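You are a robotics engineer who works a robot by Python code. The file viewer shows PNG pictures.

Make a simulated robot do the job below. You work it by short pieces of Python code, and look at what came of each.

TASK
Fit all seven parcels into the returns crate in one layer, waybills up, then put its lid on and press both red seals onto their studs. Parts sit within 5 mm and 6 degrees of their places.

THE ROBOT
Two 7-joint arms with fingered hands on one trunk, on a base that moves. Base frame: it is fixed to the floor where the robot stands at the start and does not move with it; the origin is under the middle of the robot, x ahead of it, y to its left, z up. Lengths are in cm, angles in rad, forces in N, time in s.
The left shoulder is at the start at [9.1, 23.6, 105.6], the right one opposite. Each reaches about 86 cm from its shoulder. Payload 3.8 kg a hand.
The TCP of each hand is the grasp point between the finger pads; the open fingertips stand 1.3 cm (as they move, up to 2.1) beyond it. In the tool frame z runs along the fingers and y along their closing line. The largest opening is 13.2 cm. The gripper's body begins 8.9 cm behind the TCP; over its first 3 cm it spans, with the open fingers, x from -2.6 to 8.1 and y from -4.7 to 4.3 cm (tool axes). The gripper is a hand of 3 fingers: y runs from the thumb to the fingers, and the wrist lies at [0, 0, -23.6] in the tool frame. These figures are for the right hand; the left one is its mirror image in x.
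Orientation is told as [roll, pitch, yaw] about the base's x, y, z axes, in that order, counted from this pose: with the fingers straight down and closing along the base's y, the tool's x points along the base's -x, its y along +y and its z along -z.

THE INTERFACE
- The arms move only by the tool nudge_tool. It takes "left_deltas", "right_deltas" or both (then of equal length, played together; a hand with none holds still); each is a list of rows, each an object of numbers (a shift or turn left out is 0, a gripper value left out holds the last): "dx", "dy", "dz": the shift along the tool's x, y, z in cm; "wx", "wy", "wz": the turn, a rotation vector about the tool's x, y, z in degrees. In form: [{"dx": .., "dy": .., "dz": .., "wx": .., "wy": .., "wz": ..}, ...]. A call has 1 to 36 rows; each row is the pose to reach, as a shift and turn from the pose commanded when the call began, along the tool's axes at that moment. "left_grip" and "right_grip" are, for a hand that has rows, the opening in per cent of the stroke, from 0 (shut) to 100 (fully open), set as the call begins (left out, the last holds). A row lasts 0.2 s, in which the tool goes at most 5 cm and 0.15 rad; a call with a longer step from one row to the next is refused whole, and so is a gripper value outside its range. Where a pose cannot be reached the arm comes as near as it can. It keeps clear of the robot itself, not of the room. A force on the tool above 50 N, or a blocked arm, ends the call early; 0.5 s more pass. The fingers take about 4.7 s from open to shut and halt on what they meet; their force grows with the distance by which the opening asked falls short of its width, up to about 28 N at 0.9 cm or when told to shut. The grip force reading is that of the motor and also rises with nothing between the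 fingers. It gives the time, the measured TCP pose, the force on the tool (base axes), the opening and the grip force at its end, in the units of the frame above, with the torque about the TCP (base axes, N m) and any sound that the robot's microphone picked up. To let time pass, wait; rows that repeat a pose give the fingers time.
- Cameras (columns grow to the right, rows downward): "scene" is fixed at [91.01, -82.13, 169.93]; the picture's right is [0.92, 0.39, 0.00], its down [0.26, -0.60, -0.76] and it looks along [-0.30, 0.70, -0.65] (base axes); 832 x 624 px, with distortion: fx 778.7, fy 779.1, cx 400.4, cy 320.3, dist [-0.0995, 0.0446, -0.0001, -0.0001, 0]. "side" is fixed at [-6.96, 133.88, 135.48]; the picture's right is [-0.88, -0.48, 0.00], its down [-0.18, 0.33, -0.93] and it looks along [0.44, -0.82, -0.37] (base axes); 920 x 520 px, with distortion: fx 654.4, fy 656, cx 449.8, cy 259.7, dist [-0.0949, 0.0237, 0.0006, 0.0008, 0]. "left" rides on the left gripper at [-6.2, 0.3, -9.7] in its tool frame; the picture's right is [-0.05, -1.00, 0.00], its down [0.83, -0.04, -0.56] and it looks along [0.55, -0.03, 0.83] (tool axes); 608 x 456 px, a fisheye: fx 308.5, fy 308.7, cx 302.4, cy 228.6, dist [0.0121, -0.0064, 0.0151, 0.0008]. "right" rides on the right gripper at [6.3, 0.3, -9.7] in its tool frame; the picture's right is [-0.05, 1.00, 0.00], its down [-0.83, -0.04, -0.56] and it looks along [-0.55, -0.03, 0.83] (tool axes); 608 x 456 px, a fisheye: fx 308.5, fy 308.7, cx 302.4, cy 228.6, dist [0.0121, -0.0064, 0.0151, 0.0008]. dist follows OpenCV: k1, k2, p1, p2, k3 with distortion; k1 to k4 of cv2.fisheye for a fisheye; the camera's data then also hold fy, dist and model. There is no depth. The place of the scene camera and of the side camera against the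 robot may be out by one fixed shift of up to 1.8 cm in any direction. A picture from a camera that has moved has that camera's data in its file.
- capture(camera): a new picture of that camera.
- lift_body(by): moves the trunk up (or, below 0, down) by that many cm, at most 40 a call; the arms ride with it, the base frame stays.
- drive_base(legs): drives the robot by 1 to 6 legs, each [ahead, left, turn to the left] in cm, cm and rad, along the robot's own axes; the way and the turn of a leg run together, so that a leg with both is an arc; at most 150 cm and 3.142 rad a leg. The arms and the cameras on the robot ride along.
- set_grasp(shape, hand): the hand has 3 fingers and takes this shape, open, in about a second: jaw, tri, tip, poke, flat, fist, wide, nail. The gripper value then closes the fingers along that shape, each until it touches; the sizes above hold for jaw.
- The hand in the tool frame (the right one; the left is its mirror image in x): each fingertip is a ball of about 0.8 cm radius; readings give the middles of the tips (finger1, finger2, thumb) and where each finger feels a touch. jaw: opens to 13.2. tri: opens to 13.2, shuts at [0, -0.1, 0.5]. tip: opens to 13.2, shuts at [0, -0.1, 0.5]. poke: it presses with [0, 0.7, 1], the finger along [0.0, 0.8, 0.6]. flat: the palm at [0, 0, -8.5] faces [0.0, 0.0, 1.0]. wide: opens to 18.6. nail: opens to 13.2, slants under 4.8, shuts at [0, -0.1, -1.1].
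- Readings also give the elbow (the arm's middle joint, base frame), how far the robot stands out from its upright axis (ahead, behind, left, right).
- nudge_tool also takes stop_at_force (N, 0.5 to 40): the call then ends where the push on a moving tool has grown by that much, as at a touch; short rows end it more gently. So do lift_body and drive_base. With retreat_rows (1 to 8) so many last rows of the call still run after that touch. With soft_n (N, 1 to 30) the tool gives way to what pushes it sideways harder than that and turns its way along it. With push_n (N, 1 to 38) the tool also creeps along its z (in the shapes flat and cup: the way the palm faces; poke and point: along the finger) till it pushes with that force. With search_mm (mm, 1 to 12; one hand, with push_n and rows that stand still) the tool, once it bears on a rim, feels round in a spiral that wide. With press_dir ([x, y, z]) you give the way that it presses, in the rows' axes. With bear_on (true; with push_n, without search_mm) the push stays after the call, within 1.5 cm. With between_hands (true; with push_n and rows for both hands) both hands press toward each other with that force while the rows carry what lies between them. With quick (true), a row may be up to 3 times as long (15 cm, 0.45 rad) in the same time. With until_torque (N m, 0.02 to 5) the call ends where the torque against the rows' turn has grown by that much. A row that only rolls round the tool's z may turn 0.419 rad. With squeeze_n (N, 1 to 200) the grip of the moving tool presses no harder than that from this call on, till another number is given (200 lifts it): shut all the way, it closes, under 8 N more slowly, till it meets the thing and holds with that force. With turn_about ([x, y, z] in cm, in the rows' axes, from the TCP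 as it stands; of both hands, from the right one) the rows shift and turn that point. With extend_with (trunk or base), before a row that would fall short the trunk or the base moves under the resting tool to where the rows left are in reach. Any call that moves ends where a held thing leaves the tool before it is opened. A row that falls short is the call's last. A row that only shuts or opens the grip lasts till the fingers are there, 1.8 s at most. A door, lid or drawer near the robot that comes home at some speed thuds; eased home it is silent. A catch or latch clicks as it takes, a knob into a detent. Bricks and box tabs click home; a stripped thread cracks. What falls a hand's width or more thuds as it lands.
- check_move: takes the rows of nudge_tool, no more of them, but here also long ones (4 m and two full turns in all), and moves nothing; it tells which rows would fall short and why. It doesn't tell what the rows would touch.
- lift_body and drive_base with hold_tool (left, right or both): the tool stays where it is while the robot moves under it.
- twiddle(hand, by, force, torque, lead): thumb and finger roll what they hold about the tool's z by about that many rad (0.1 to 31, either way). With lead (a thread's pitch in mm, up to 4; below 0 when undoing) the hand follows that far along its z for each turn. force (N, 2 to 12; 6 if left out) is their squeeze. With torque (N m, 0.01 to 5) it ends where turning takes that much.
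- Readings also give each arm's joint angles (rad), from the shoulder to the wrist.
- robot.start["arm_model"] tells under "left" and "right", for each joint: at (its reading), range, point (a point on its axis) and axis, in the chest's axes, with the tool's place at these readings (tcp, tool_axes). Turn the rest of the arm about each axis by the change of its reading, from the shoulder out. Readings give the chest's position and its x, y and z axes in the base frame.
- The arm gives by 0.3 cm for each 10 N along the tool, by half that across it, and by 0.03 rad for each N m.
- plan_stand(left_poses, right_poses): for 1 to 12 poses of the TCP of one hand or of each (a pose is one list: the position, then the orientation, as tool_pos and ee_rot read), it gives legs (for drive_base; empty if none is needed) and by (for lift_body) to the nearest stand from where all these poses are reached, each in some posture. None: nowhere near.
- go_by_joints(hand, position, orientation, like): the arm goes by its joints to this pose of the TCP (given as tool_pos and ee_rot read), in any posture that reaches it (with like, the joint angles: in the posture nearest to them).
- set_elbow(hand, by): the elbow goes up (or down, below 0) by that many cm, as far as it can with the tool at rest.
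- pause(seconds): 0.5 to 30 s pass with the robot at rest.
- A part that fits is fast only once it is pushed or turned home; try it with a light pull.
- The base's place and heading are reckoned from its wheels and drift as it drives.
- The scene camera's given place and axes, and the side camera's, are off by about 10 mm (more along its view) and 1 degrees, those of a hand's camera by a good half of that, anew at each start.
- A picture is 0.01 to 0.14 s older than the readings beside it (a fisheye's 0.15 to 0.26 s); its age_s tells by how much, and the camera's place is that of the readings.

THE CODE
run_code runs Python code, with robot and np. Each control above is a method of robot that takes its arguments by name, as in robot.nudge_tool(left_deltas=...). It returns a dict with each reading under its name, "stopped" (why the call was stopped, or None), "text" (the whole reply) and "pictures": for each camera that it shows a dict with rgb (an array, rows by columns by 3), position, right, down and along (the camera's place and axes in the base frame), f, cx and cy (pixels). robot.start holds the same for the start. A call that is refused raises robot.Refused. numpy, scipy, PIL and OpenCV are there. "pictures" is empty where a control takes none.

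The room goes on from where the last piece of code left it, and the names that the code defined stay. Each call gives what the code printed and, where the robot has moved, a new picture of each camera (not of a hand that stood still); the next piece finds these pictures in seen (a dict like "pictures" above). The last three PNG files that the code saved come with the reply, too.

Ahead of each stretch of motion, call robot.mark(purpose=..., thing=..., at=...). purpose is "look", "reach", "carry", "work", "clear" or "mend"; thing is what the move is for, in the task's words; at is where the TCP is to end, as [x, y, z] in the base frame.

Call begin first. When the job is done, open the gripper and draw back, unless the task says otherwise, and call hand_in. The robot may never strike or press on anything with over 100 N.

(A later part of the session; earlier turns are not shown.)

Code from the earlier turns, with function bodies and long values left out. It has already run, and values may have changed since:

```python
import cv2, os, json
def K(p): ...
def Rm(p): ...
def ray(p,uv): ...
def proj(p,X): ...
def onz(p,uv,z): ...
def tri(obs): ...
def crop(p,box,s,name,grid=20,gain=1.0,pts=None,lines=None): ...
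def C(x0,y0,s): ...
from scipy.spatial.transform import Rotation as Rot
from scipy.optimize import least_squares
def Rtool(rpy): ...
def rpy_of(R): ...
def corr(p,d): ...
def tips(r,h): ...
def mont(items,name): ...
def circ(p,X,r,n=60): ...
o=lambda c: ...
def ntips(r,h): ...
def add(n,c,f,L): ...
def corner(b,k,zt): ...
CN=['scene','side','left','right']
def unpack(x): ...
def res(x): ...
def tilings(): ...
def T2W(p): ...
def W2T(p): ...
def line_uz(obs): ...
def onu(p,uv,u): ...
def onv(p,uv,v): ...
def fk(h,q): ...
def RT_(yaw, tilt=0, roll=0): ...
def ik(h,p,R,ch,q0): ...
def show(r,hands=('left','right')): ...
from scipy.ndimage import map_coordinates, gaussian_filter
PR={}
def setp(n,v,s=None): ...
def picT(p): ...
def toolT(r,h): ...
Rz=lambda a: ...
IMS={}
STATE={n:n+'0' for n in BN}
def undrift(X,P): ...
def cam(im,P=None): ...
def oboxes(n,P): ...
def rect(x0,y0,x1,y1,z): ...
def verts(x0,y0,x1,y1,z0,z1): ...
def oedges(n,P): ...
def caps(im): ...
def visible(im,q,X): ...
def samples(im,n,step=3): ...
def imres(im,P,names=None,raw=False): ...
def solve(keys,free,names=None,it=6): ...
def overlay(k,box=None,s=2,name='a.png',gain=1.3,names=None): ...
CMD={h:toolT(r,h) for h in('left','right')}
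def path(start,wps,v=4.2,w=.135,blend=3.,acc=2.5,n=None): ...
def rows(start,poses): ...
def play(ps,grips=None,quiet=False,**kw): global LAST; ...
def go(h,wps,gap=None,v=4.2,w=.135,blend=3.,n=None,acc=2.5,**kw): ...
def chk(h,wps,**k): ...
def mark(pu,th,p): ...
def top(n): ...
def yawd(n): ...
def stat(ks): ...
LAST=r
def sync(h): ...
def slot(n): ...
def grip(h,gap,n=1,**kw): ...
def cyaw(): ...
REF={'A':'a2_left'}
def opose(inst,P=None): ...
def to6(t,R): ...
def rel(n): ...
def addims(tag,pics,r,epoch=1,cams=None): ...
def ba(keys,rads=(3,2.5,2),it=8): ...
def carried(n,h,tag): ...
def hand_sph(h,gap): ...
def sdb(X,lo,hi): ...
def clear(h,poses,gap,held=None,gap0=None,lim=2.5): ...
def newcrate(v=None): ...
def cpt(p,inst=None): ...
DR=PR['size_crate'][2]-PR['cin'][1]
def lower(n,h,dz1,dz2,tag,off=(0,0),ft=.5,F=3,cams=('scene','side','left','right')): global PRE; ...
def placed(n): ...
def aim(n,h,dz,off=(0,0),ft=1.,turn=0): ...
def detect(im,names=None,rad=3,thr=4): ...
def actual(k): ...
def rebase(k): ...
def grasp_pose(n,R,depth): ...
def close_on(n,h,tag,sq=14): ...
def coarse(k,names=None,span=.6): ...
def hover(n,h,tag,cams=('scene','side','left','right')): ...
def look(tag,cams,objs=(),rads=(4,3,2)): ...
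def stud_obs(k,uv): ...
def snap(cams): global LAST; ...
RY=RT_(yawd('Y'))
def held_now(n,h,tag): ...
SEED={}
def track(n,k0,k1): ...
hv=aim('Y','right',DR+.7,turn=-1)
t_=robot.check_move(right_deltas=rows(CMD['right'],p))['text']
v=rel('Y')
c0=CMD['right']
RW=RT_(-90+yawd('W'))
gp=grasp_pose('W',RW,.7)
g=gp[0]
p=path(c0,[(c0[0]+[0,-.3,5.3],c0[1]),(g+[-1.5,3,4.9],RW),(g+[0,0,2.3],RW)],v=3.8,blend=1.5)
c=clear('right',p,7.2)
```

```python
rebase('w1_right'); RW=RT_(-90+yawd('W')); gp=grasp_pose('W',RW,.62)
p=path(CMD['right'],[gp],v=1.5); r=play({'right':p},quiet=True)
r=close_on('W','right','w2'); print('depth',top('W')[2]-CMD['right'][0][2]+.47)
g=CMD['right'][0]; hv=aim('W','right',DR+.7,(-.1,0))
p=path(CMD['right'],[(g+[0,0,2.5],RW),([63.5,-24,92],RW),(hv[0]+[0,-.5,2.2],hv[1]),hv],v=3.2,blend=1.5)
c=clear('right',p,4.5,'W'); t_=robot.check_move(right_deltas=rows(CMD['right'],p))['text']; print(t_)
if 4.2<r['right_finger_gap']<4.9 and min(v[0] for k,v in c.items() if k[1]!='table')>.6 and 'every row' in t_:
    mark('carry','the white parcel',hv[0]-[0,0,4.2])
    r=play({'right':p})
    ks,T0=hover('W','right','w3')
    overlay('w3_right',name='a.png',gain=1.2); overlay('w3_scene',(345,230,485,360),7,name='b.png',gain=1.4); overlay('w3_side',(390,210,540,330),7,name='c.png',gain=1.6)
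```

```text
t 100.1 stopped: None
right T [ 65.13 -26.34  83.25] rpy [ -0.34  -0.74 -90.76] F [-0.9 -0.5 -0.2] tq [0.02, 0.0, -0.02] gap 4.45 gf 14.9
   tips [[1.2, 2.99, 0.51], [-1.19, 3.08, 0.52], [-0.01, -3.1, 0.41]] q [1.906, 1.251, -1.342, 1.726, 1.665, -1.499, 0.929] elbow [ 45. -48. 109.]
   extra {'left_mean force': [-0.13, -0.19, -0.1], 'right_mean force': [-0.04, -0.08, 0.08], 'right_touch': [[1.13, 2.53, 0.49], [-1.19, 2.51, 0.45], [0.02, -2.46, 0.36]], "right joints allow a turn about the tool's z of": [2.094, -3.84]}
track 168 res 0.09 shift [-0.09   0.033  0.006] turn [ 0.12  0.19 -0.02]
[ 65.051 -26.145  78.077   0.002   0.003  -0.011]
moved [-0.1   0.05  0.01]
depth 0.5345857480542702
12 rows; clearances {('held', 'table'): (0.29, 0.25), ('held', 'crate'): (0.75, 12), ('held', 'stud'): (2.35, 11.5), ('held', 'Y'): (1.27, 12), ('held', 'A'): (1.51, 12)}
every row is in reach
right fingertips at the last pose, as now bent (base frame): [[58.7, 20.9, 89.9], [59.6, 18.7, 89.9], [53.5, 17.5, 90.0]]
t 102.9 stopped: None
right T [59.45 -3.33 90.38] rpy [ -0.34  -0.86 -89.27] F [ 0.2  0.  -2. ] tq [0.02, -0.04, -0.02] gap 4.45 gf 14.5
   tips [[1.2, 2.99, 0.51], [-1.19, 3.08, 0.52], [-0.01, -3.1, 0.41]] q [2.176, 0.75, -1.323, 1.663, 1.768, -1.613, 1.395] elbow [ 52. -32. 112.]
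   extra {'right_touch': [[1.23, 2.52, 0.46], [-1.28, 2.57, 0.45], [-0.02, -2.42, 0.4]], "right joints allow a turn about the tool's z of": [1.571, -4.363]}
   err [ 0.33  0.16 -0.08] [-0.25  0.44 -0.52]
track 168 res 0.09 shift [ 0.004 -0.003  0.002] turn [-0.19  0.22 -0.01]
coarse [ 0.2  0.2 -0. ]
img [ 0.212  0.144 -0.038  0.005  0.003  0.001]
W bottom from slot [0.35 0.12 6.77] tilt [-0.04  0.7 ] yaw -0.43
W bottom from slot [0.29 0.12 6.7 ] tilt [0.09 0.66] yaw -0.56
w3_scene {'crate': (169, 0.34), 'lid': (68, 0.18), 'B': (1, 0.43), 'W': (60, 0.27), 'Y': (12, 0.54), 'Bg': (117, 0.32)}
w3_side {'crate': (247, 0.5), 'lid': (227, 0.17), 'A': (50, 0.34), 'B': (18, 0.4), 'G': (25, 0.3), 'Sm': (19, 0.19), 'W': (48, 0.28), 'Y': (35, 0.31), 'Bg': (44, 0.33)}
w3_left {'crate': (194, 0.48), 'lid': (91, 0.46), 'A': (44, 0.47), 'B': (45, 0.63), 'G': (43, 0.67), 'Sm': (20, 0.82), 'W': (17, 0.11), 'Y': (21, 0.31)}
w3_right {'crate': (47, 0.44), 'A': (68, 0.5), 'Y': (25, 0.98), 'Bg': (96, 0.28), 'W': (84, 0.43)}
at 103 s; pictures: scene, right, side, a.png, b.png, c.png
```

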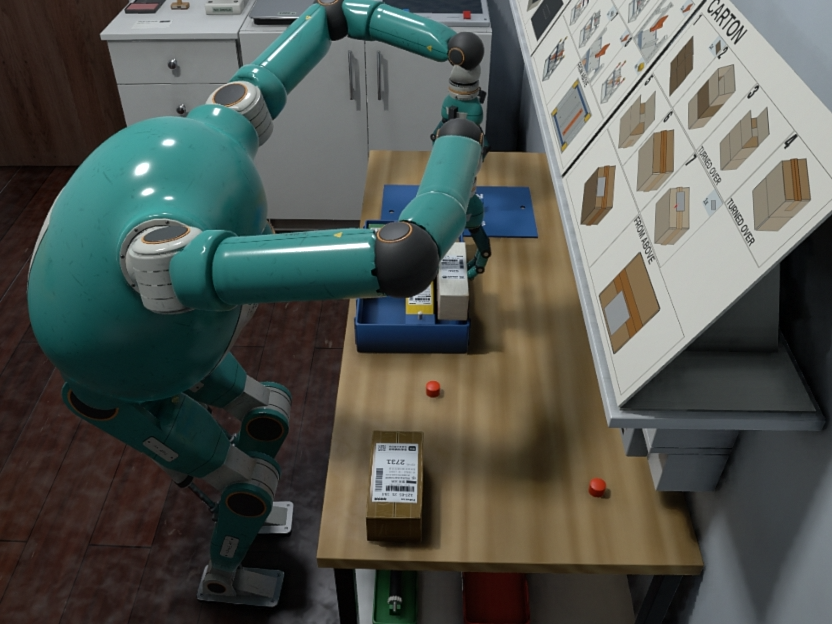

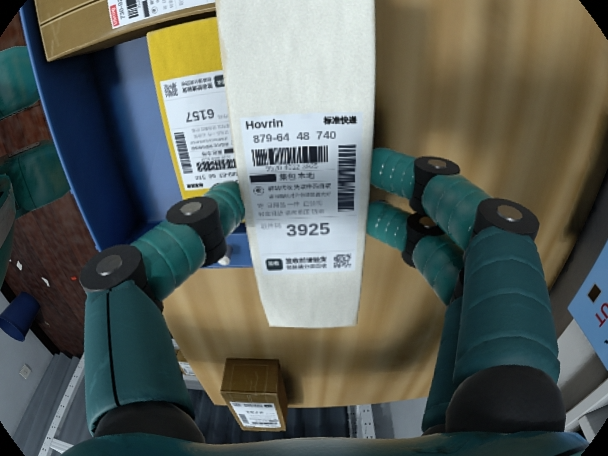

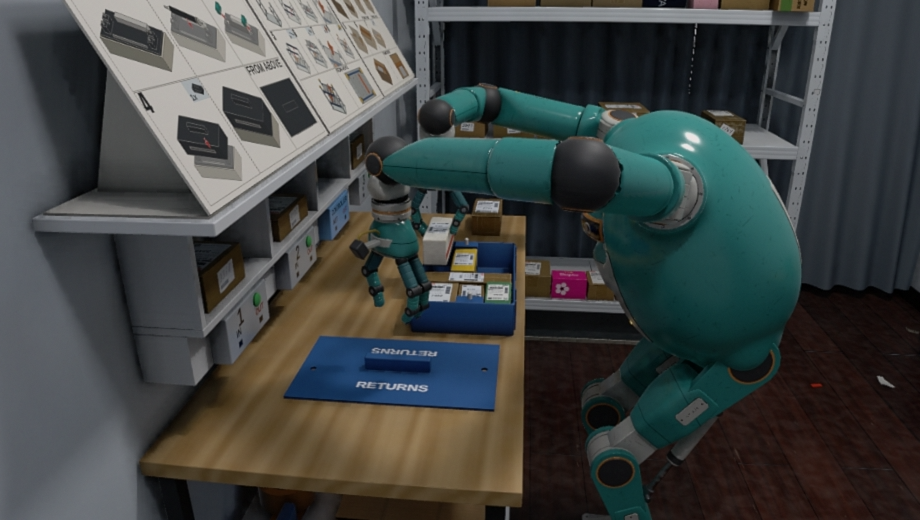

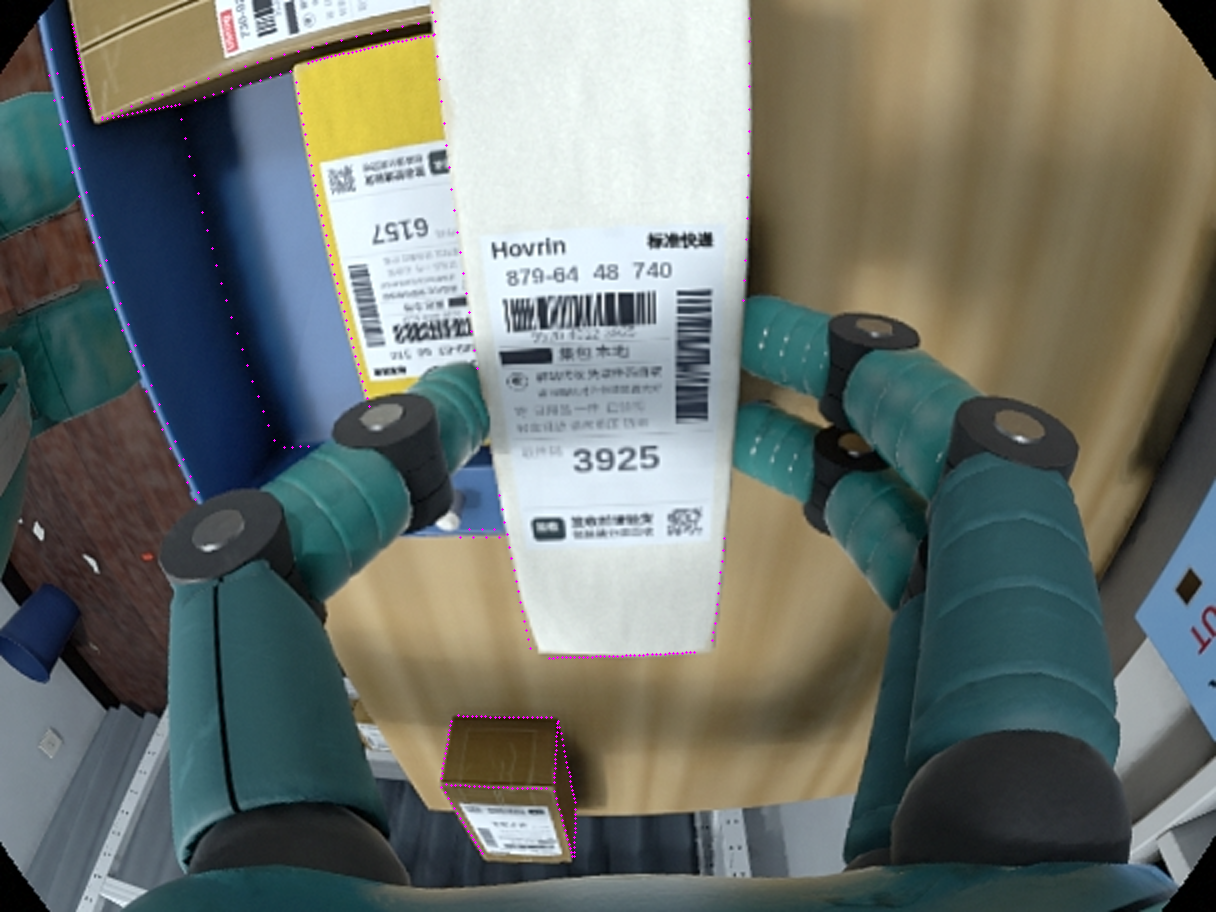

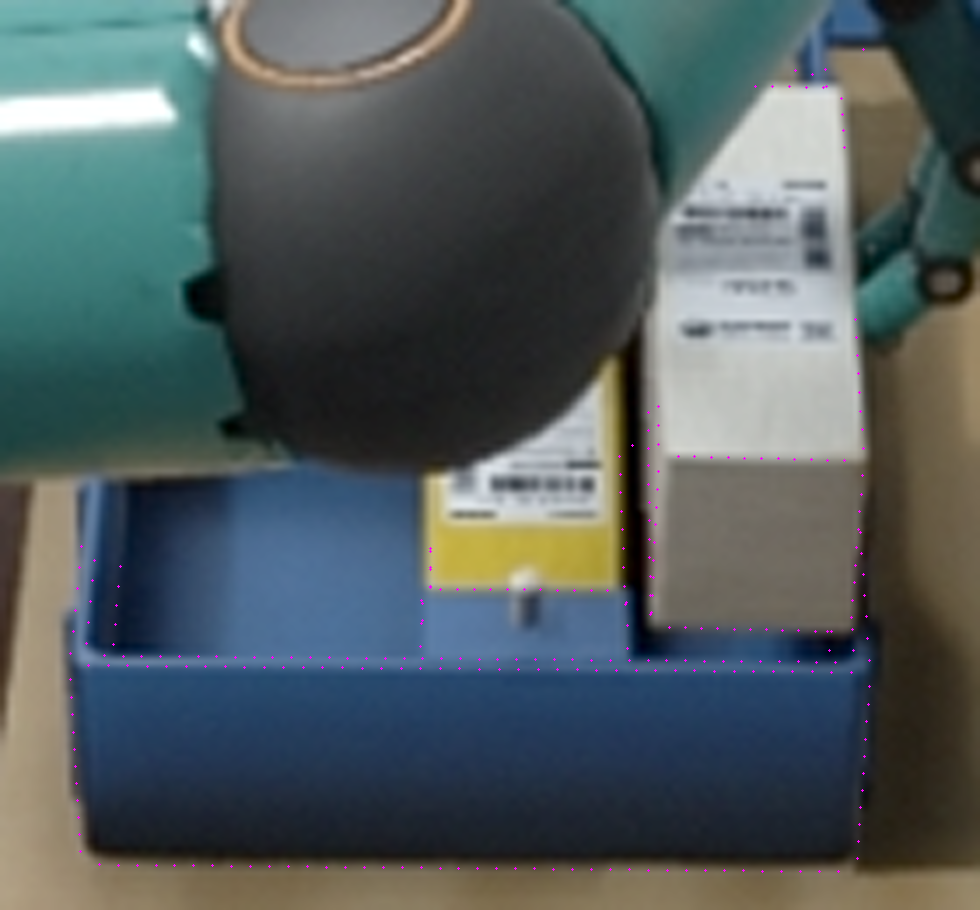

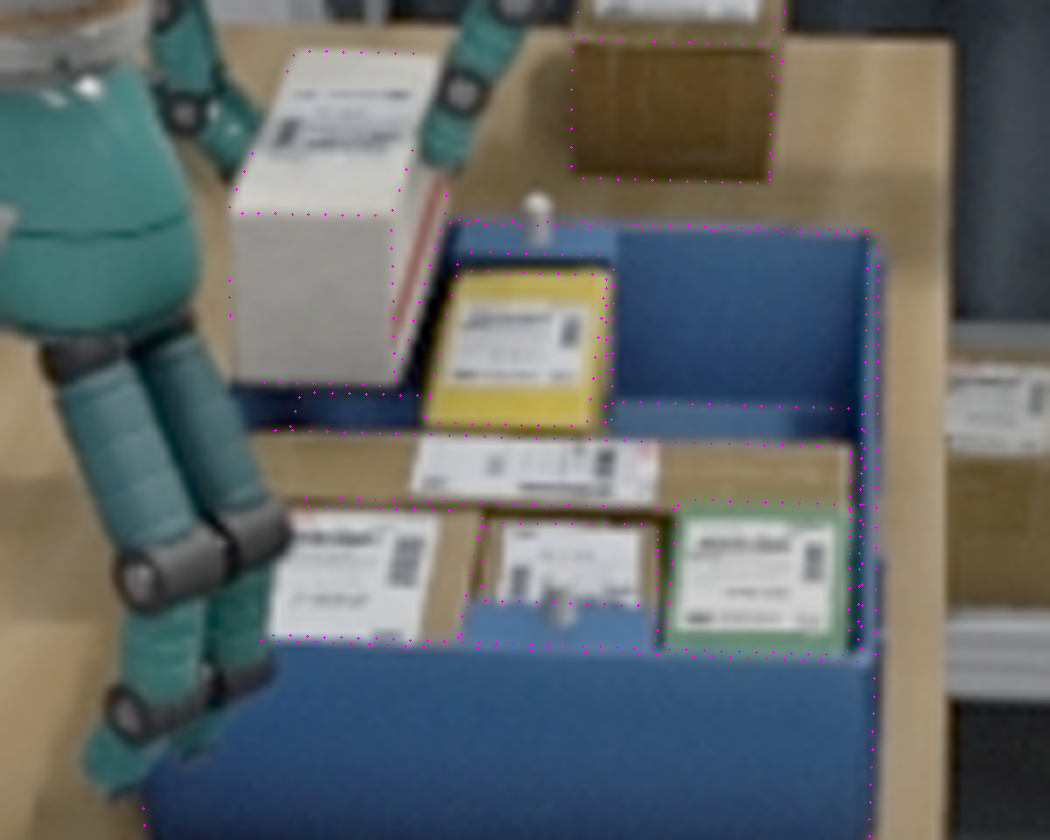

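```python
def tipsc(k):
    t,R=actual(k); tc,Rc_=opose(STATE['crate']); X=(t+np.array(IMS[k]['r'][IMS[k]['c']+'_fingertips'])@R.T-tc)@Rc_; print('tips in crate',X.round(2).tolist()); return X
tipsc('w3_right')
ks=lower('W','right',6.45,2.5,'w4',off=(.04,.03),ft=.7)
print(LAST['right_mean force']); tipsc('w4_right')
overlay('w4_right',name='a.png',gain=1.2); overlay('w4_scene',(345,230,485,360),7,name='b.png',gain=1.4)
```

```text
tips in crate [[10.02, -6.47, 11.7], [10.1, -8.86, 11.7], [3.92, -7.64, 11.86]]
7 rows; clearances {('held', 'crate'): (0.27, 5.25), ('held', 'Y'): (0.39, 7), ('held', 'A'): (0.37, 7), ('fing', 'crate'): (0.37, 7), ('fing', 'Y'): (0.86, 7)}
t 105.8 stopped: None
right T [58.95 -3.49 86.28] rpy [  0.06  -0.8  -88.75] F [ 0.3 -0.3 -2.3] tq [-0.02, 0.01, 0.0] gap 4.45 gf 14.2
   tips [[1.2, 2.99, 0.51], [-1.19, 3.08, 0.52], [-0.01, -3.1, 0.41]] q [2.11, 0.747, -1.351, 1.714, 1.693, -1.555, 1.415] elbow [ 52. -32. 110.]
   extra {'right_touch': [[1.2, 2.48, 0.56], [-1.19, 2.45, 0.49], [0.01, -2.38, 0.43]], "right joints allow a turn about the tool's z of": [1.571, -4.363]}
   err [0.11 0.1  0.02] [-0.13  0.5  -0.57]
W bottom from slot [-0.17 -0.03  2.6 ] tilt [-0.09  0.21] yaw -0.04
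track 168 res 0.09 shift [-0.001 -0.001 -0.003] turn [-0.01 -0.    0.  ]
coarse [ 0.2 -0.1 -0.1]
img [ 0.132 -0.111 -0.09  -0.    -0.001  0.003]
W bottom from slot [-0.05 -0.04  2.68] tilt [-0.19  0.04] yaw 0.12
W bottom from slot [-0.04 -0.02  2.66] tilt [0.01 0.02] yaw 0.02
w4_scene {'crate': (187, 0.39), 'lid': (78, 0.18), 'A': (1, 0.55), 'G': (8, 0.71), 'W': (37, 0.27), 'Y': (3, 1.0), 'Bg': (117, 0.35)}
w4_side {'crate': (234, 0.5), 'lid': (227, 0.17), 'A': (50, 0.3), 'B': (18, 0.4), 'G': (25, 0.3), 'Sm': (19, 0.18), 'W': (25, 0.2), 'Y': (31, 0.36), 'Bg': (44, 0.36)}
w4_left {'crate': (198, 0.49), 'lid': (91, 0.47), 'A': (40, 0.43), 'B': (47, 0.54), 'G': (42, 0.62), 'Sm': (19, 0.8), 'W': (18, 0.13), 'Y': (17, 0.32)}
w4_right {'crate': (65, 0.32), 'A': (45, 1.1), 'Y': (37, 0.11), 'Bg': (78, 0.42), 'W': (87, 0.3)}
[-0.19, 0.7, -1.57]
tips in crate [[9.51, -6.83, 7.58], [9.6, -9.22, 7.61], [3.42, -8.05, 7.69]]
at 106 s; pictures: scene, right, side, a.png, b.png
```

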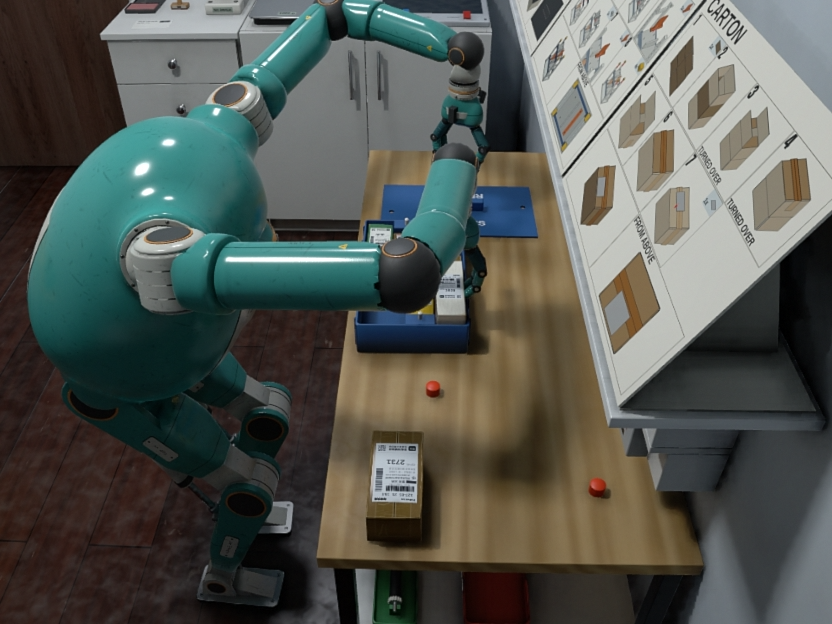

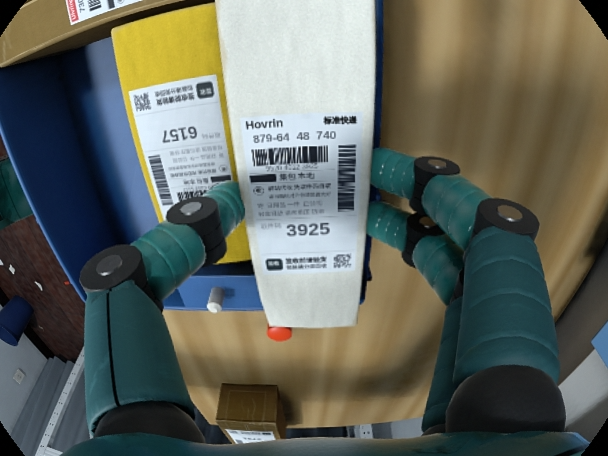

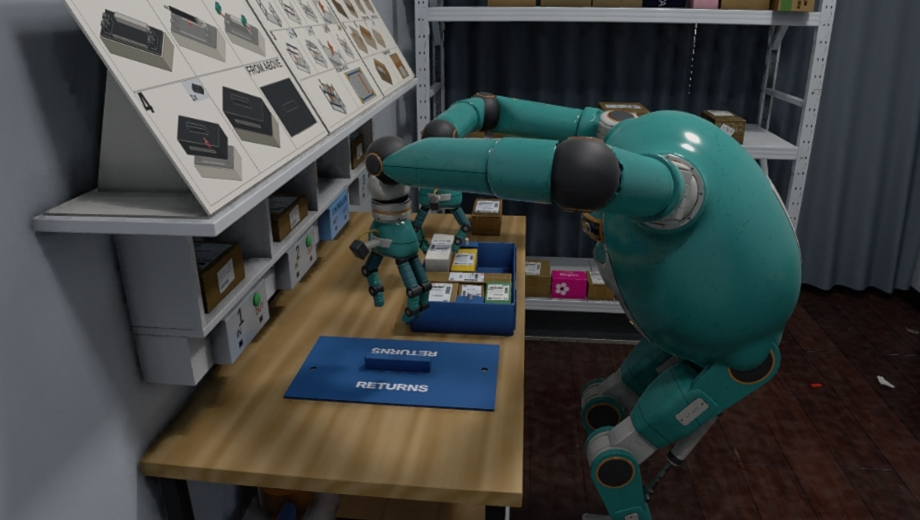

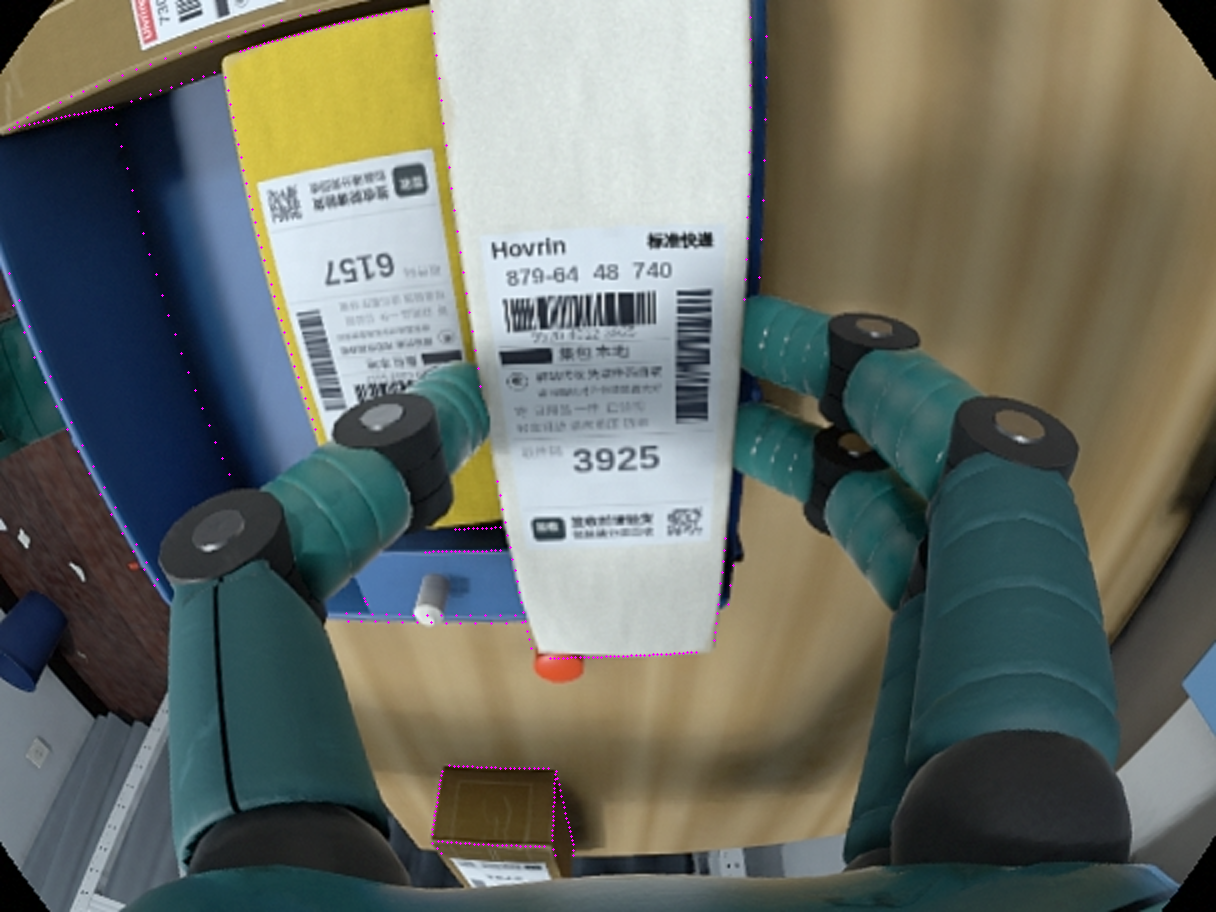

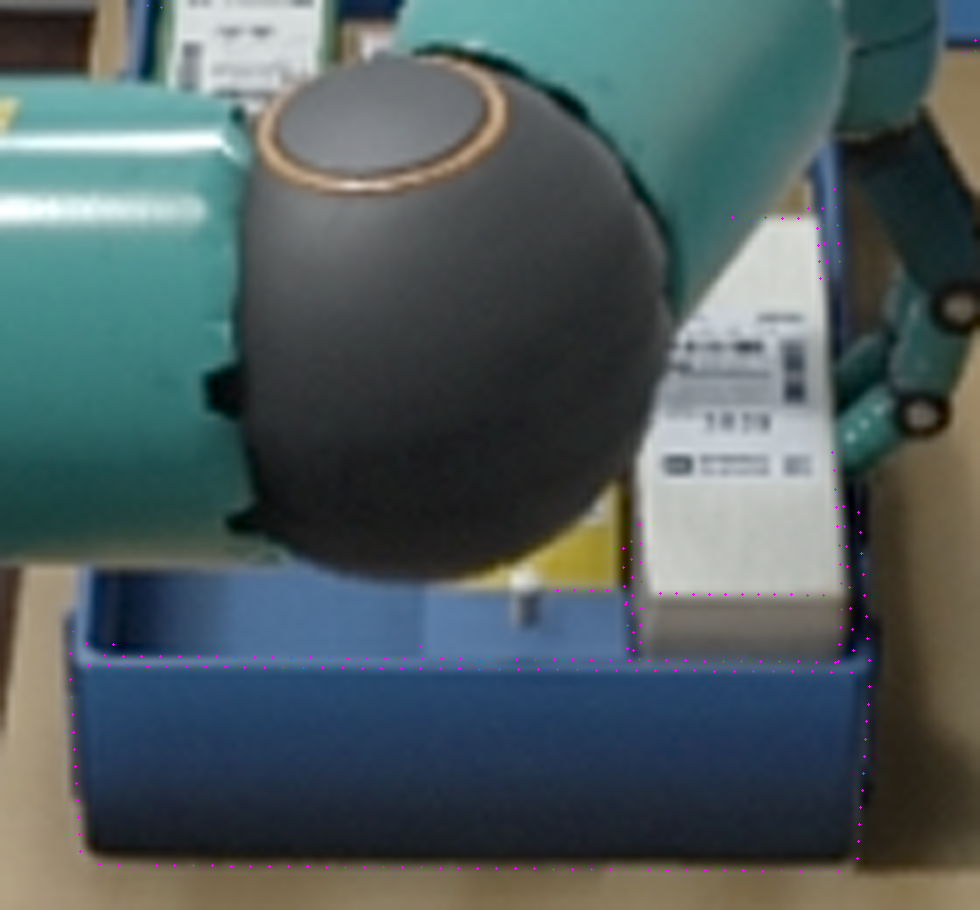

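```python
mark('clear','the white parcel',CMD['right'][0]+[0,0,2.5])
r=grip('right',5.8,quiet=True); placed('W'); newcrate()
ks=look('w5',['scene','side','left','right'],['crate','W','Y','A'])
for n in('A','Y','W'): v=rel(n)
overlay('w5_right',name='a.png',gain=1.2); print(LAST['right_mean force'],LAST.get('right_touch'))
rebase('w5_right'); c0=CMD['right']; RG=RT_(-90+yawd('Bg')); gp=grasp_pose('Bg',RG,.7); g=gp[0]
p=path(c0,[(c0[0]+[0,-.6,2.6],c0[1]),(g+[2,8,5],RG),(g+[0,0,2.3],RG)],v=4,blend=1.3)
c=clear('right',p,9.6)
if min(a[0] for k,a in c.items())>.3 and 'right_touch' not in LAST:
    mark('reach','the big brown parcel',g)
    r=play({'right':p},{'right':9.6})
    ks=look('k1',['scene','side','left','right'],['crate','Bg','W','Y','A','G'])
    for n in('A','Y','W','G'): v=rel(n)
    overlay('k1_right',name='b.png',gain=1.2); REF['Bg']='k1_right'; overlay('k1_scene',(345,210,485,360),7,name='c.png',gain=1.4)
```

```text
w5_left [-0.011  0.026  0.044  0.005 -0.003  0.003]
w5_right [ 0.159 -0.024 -0.057 -0.001 -0.001  0.003]
crate [52.393  4.367  0.022]
W [58.932 -3.321  0.022]
Y [53.799 -2.074 -1.542]
A [52.39   6.929  0.031]
w5_scene {'crate': (194, 0.44), 'lid': (78, 0.18), 'A': (12, 0.09), 'G': (8, 0.71), 'W': (30, 0.26), 'Y': (3, 1.32), 'Bg': (118, 0.33)}
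w5_side {'crate': (253, 0.47), 'lid': (227, 0.17), 'A': (54, 0.37), 'B': (18, 0.39), 'G': (25, 0.3), 'Sm': (20, 0.19), 'W': (26, 0.26), 'Y': (31, 0.32), 'Bg': (43, 0.38)}
w5_left {'crate': (195, 0.49), 'lid': (91, 0.28), 'A': (39, 0.38), 'B': (48, 0.63), 'G': (44, 0.66), 'Sm': (20, 0.83), 'W': (21, 0.15), 'Y': (23, 0.18)}
w5_right {'crate': (106, 0.32), 'A': (46, 0.55), 'W': (106, 0.29), 'Y': (87, 0.25), 'Bg': (76, 0.36)}
A bottom from slot [ 0.05 -0.04  0.  ] tilt [0. 0.] yaw 0.52
Y bottom from slot [-0.03  0.03  0.  ] tilt [0. 0.] yaw 0.43
W bottom from slot [-0.13 -0.03  0.  ] tilt [0. 0.] yaw 0.03
[-0.17, 0.04, 0.06] None
12 rows; clearances {('fing', 'crate'): (0.86, 0.25), ('fing', 'W'): (1.81, 0.25), ('fing', 'Y'): (1.22, 0.25), ('fing', 'stud'): (1.21, 2.75), ('fing', 'Bg'): (1.67, 12)}
t 110.9 stopped: None
right T [ 51.24 -41.87  85.36] rpy [  0.23   0.17 -89.67] F [ 0.6  0.1 -0.5] tq [0.02, -0.02, 0.0] gap 9.6 gf 0.0
   tips [[1.15, 5.56, 0.58], [-1.22, 5.57, 0.52], [0.0, -5.7, 0.44]] q [1.723, 1.937, -1.278, 2.155, 1.784, -1.365, 0.637] elbow [ 26. -57. 114.]
   extra {"right joints allow a turn about the tool's z of": [2.269, -3.491]}
   err [-0.11  0.07 -0.21] [ 0.17 -0.23 -0.2 ]
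k1_left [-0.033  0.041  0.004  0.003 -0.005  0.004]
k1_right [ 0.098  0.065 -0.078 -0.002 -0.001  0.002]
crate [52.444  4.405  0.024]
Bg [ 51.348 -41.946   0.007]
W [58.958 -3.417  0.023]
Y [53.816 -2.116 -1.538]
A [52.387  6.863  0.036]
G [45.811 14.323 -1.557]
k1_scene {'crate': (262, 0.32), 'lid': (138, 0.18), 'A': (93, 0.33), 'B': (53, 0.5), 'G': (46, 0.41), 'Sm': (29, 0.24), 'W': (56, 0.21), 'Y': (39, 0.39), 'Bg': (93, 0.24)}
k1_side {'crate': (270, 0.51), 'lid': (227, 0.17), 'A': (55, 0.36), 'B': (18, 0.4), 'G': (29, 0.22), 'Sm': (20, 0.2), 'W': (27, 0.16), 'Y': (35, 0.33), 'Bg': (44, 0.33)}
k1_left {'crate': (205, 0.46), 'lid': (85, 0.29), 'A': (36, 0.21), 'B': (47, 0.69), 'G': (44, 0.29), 'Sm': (19, 0.87), 'W': (22, 0.07), 'Y': (33, 0.21)}
k1_right {'Bg': (89, 0.47)}
A bottom from slot [ 0.   -0.14  0.  ] tilt [0. 0.] yaw 0.68
Y bottom from slot [-0.09 -0.05  0.  ] tilt [0. 0.] yaw 0.48
W bottom from slot [-0.18 -0.18  0.  ] tilt [0. 0.] yaw -0.07
G bottom from slot [ 0.11 -0.32  0.  ] tilt [0. 0.] yaw -0.58
at 111 s; pictures: scene, right, side, a.png, b.png, c.png
```

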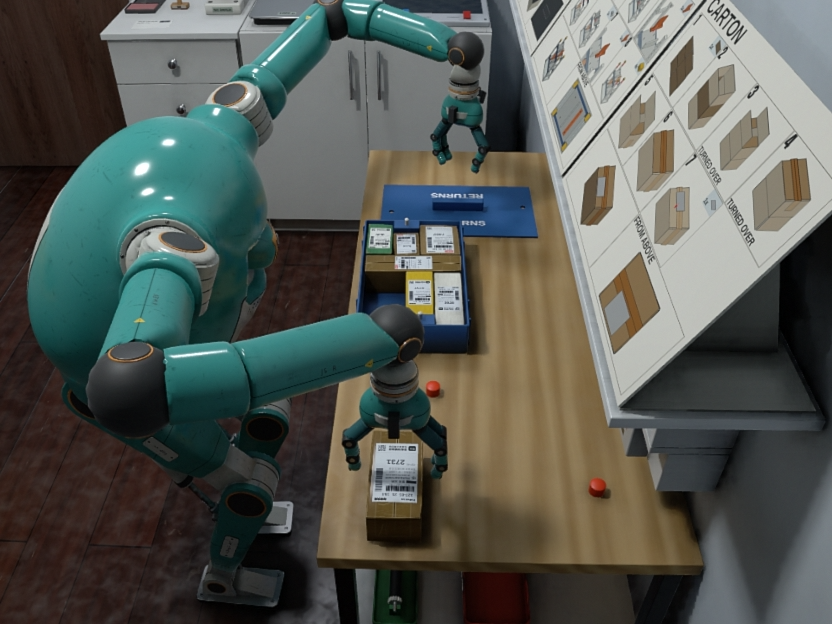

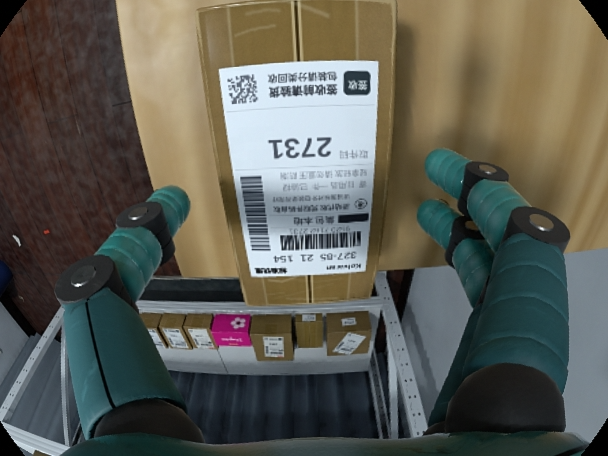

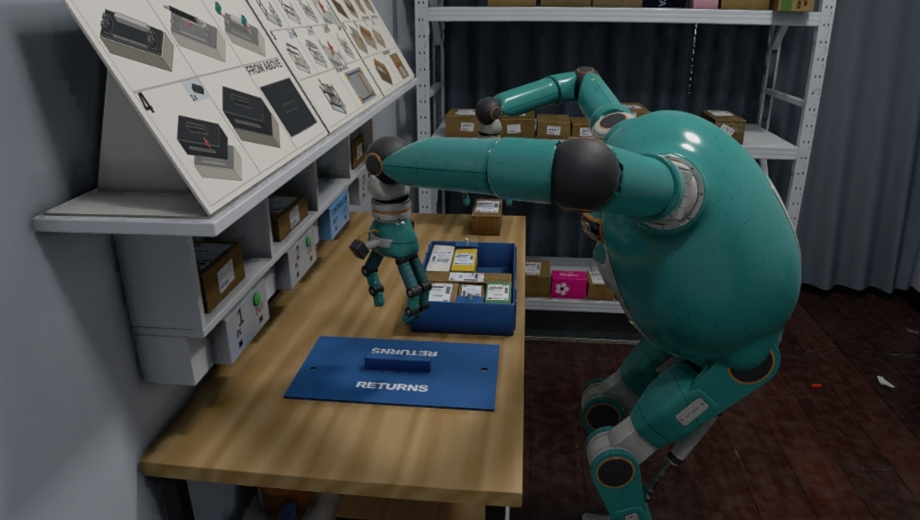

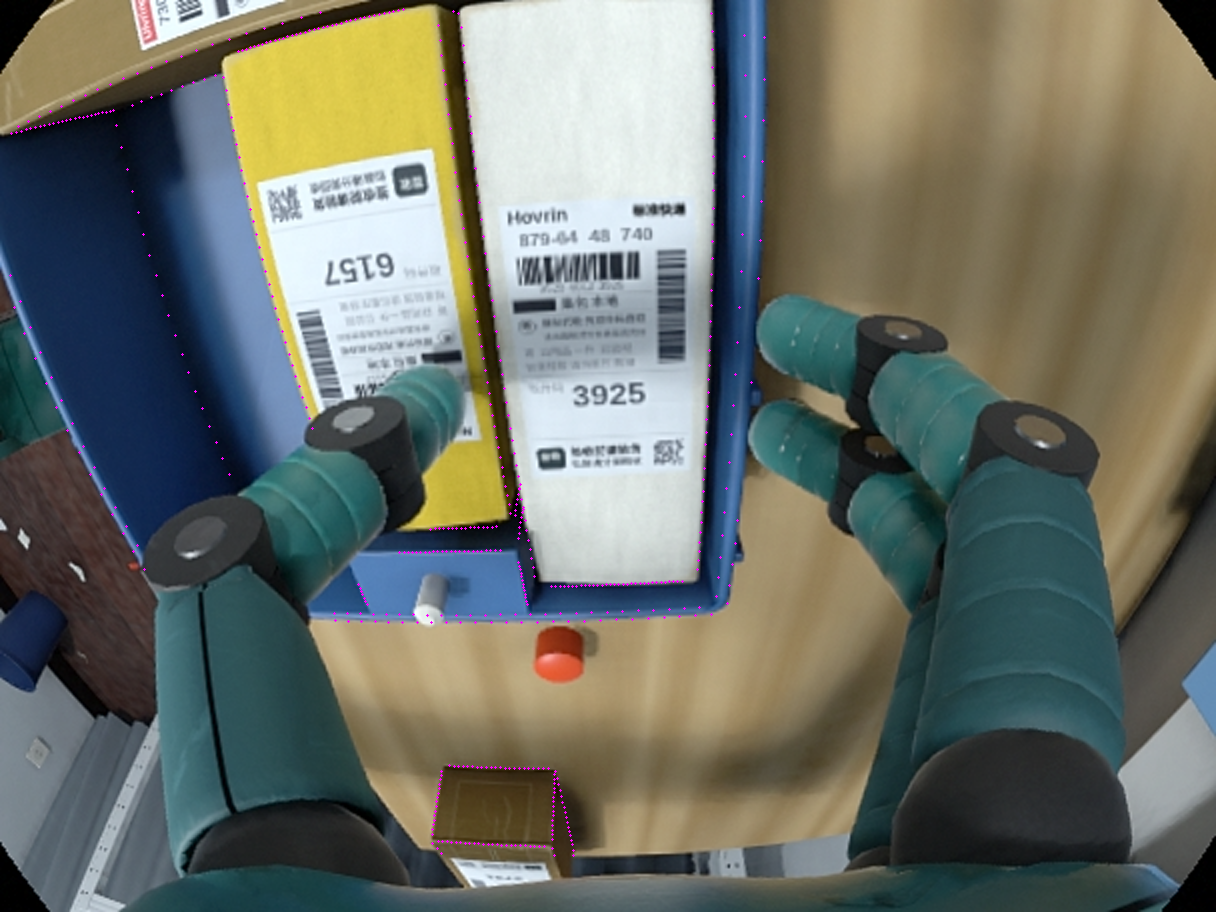

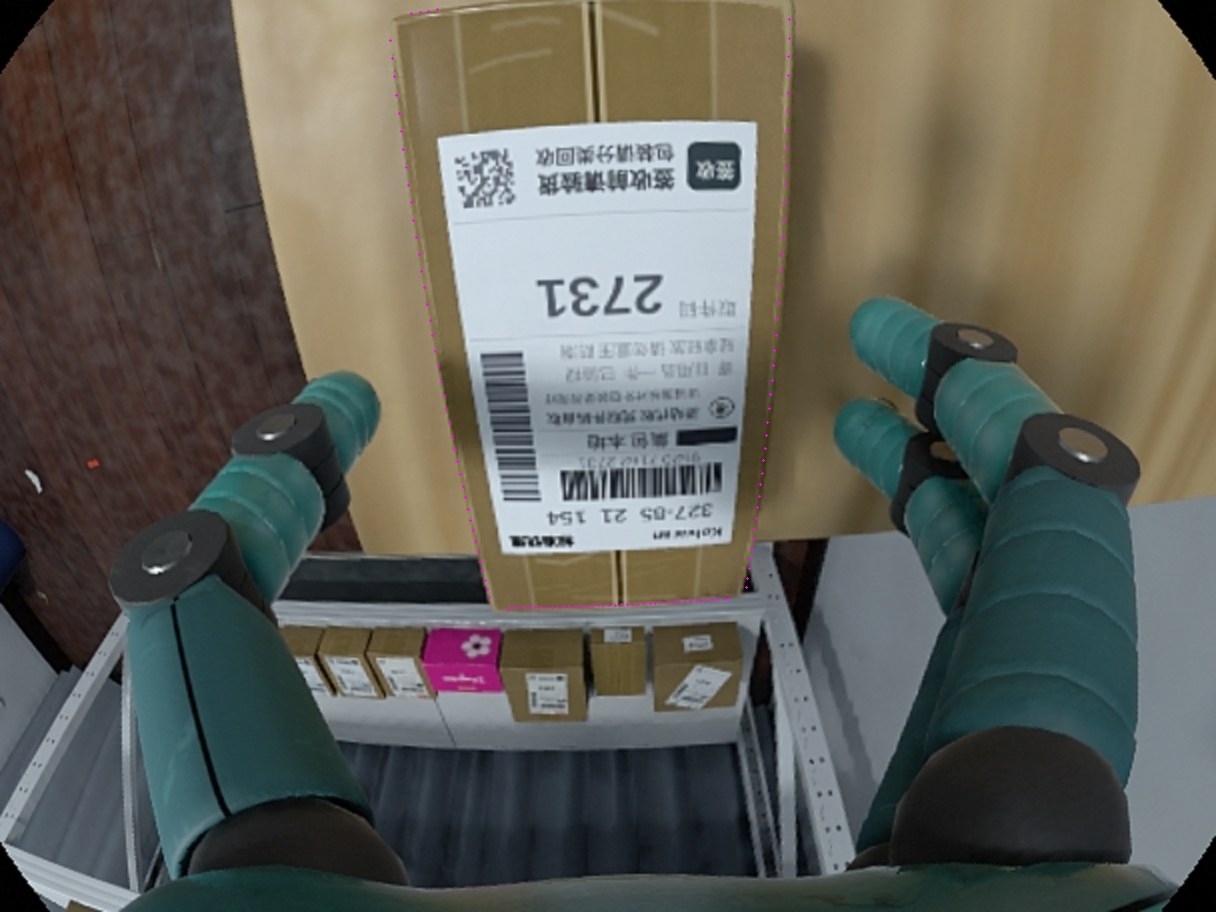

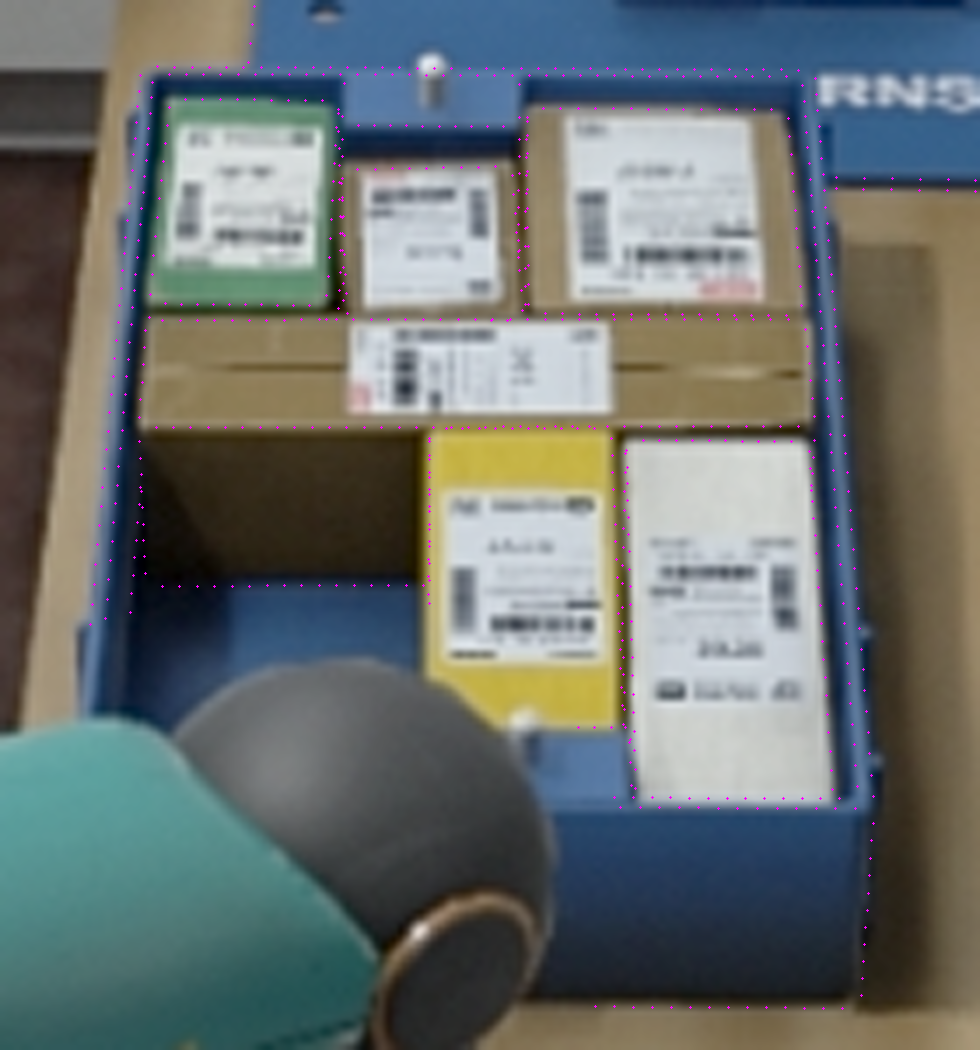

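```python
kk=[t+'_'+c for t in('w5','k1') for c in CN]
for rad in(3,2):
    for k in kk: detect(IMS[k],rad=rad)
    solve(kk,[STATE[n] for n in('crate','A','Y','W','G','Bg')]+['img_'+k for k in kk if 'img_'+k in PR])
print(PR[STATE['crate']])
for n in('A','Y','W','G'): v=rel(n)
rebase('k1_right'); RG=RT_(-90+yawd('Bg')); gp=grasp_pose('Bg',RG,.72)
p=path(CMD['right'],[gp],v=1.5); r=play({'right':p},quiet=True)
r=close_on('Bg','right','k2',16); print('depth',top('Bg')[2]-CMD['right'][0][2]+.47)
g=CMD['right'][0]; hv=aim('Bg','right',DR+.7,(-.1,-.1))
p=path(CMD['right'],[(g+[0,0,2.5],RG),([49.5,-32,92],RG),(hv[0]+[0,-.5,2.2],hv[1]),hv],v=3.4,blend=1.5)
c=clear('right',p,7,'Bg'); t_=robot.check_move(right_deltas=rows(CMD['right'],p))['text']; print(t_)
if 6.7<r['right_finger_gap']<7.5 and min(v[0] for k,v in c.items() if k[1]!='table')>.6 and 'every row' in t_:
    mark('carry','the big brown parcel',hv[0]-[0,0,4.2])
    r=play({'right':p})
    ks,T0=hover('Bg','right','k3'); tipsc('k3_right')
    overlay('k3_right',name='a.png',gain=1.2); overlay('k3_scene',(345,230,485,360),7,name='b.png',gain=1.4); overlay('k3_side',(390,210,540,330),7,name='c.png',gain=1.6)
```

```text
[52.41   4.381  0.022]
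A bottom from slot [ 0.04 -0.07  0.  ] tilt [0. 0.] yaw 0.45
Y bottom from slot [-0.04  0.01  0.  ] tilt [0. 0.] yaw 0.46
W bottom from slot [-0.13 -0.04  0.  ] tilt [0. 0.] yaw 0.04
G bottom from slot [ 0.13 -0.3   0.  ] tilt [0. 0.] yaw -0.18
t 114.2 stopped: None
right T [ 51.26 -42.05  83.4 ] rpy [ -0.34   0.06 -89.55] F [-0.1 -1.   0. ] tq [0.03, -0.03, -0.02] gap 6.96 gf 16.7
   tips [[1.25, 4.24, 0.46], [-1.22, 4.17, 0.46], [-0.05, -4.39, 0.35]] q [1.682, 1.92, -1.3, 2.155, 1.749, -1.319, 0.642] elbow [ 27. -57. 114.]
   extra {'left_mean force': [0.16, -0.06, 0.04], 'right_mean force': [0.2, 0.06, -0.01], 'right_touch': [[1.2, 3.72, 0.51], [-1.11, 3.69, 0.61], [0.01, -3.73, 0.38]], "right joints allow a turn about the tool's z of": [2.269, -3.665]}
track 370 res 0.08 shift [-0.24   0.018  0.017] turn [-0.06  0.03 -0.14]
[ 51.129 -41.928  78.084  -0.001   0.001   0.003]
moved [-0.24  0.01  0.02]
depth 0.6441555829880923
15 rows; clearances {('held', 'table'): (0.34, 0.25), ('held', 'crate'): (0.74, 15), ('held', 'stud'): (2.03, 9.5), ('held', 'A'): (1.5, 15), ('held', 'Y'): (1.31, 15)}
every row is in reach
right fingertips at the last pose, as now bent (base frame): [[48.9, 16.7, 90.3], [49.9, 14.5, 90.3], [41.5, 12.2, 90.4]]
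t 117.6 stopped: None
right T [47.44 -3.5  90.68] rpy [  0.06   0.11 -88.64] F [-0.6 -0.3 -3.2] tq [0.0, -0.05, -0.04] gap 6.9 gf 16.3
   tips [[1.25, 4.24, 0.46], [-1.22, 4.17, 0.46], [-0.05, -4.39, 0.35]] q [2.21, 0.805, -1.283, 2.094, 1.824, -1.548, 1.766] elbow [ 51. -33. 114.]
   extra {'right_touch': [[1.22, 3.71, 0.51], [-1.11, 3.74, 0.5], [0.02, -3.86, 0.38]], "right joints allow a turn about the tool's z of": [1.222, -4.712]}
   err [-0.11  0.18  0.14] [ 0.1  -0.3  -0.27]
track 370 res 0.08 shift [-0.002  0.     0.006] turn [-0.32  0.17  0.02]
coarse [ 0.1  0.1 -0.1]
img [ 0.085  0.182 -0.085 -0.001  0.001  0.002]
Bg bottom from slot [-0.05  0.07  6.92] tilt [-0.21 -0.  ] yaw -0.08
Bg bottom from slot [-0.01  0.01  6.79] tilt [-0.32  0.01] yaw -0.16
k3_scene {'crate': (241, 0.35), 'lid': (116, 0.19), 'A': (21, 0.26), 'B': (24, 0.69), 'W': (49, 0.27), 'Y': (14, 0.54), 'Bg': (30, 0.23)}
k3_side {'crate': (238, 0.52), 'lid': (227, 0.17), 'A': (56, 0.41), 'B': (18, 0.39), 'G': (29, 0.29), 'Sm': (20, 0.19), 'W': (29, 0.24), 'Y': (25, 0.29), 'Bg': (61, 0.27)}
k3_left {'crate': (201, 0.48), 'lid': (91, 0.31), 'A': (40, 0.39), 'B': (49, 0.57), 'G': (46, 0.22), 'Sm': (19, 0.64), 'W': (22, 0.27), 'Y': (45, 0.18), 'Bg': (27, 0.22)}
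k3_right {'crate': (17, 0.23), 'A': (24, 0.91), 'W': (71, 0.41), 'Y': (33, 0.19), 'Bg': (87, 0.46)}
tips in crate [[-0.79, -6.32, 12.02], [-0.85, -8.79, 12.01], [-9.41, -7.66, 12.11]]
at 118 s; pictures: scene, right, side, a.png, b.png, c.png
```

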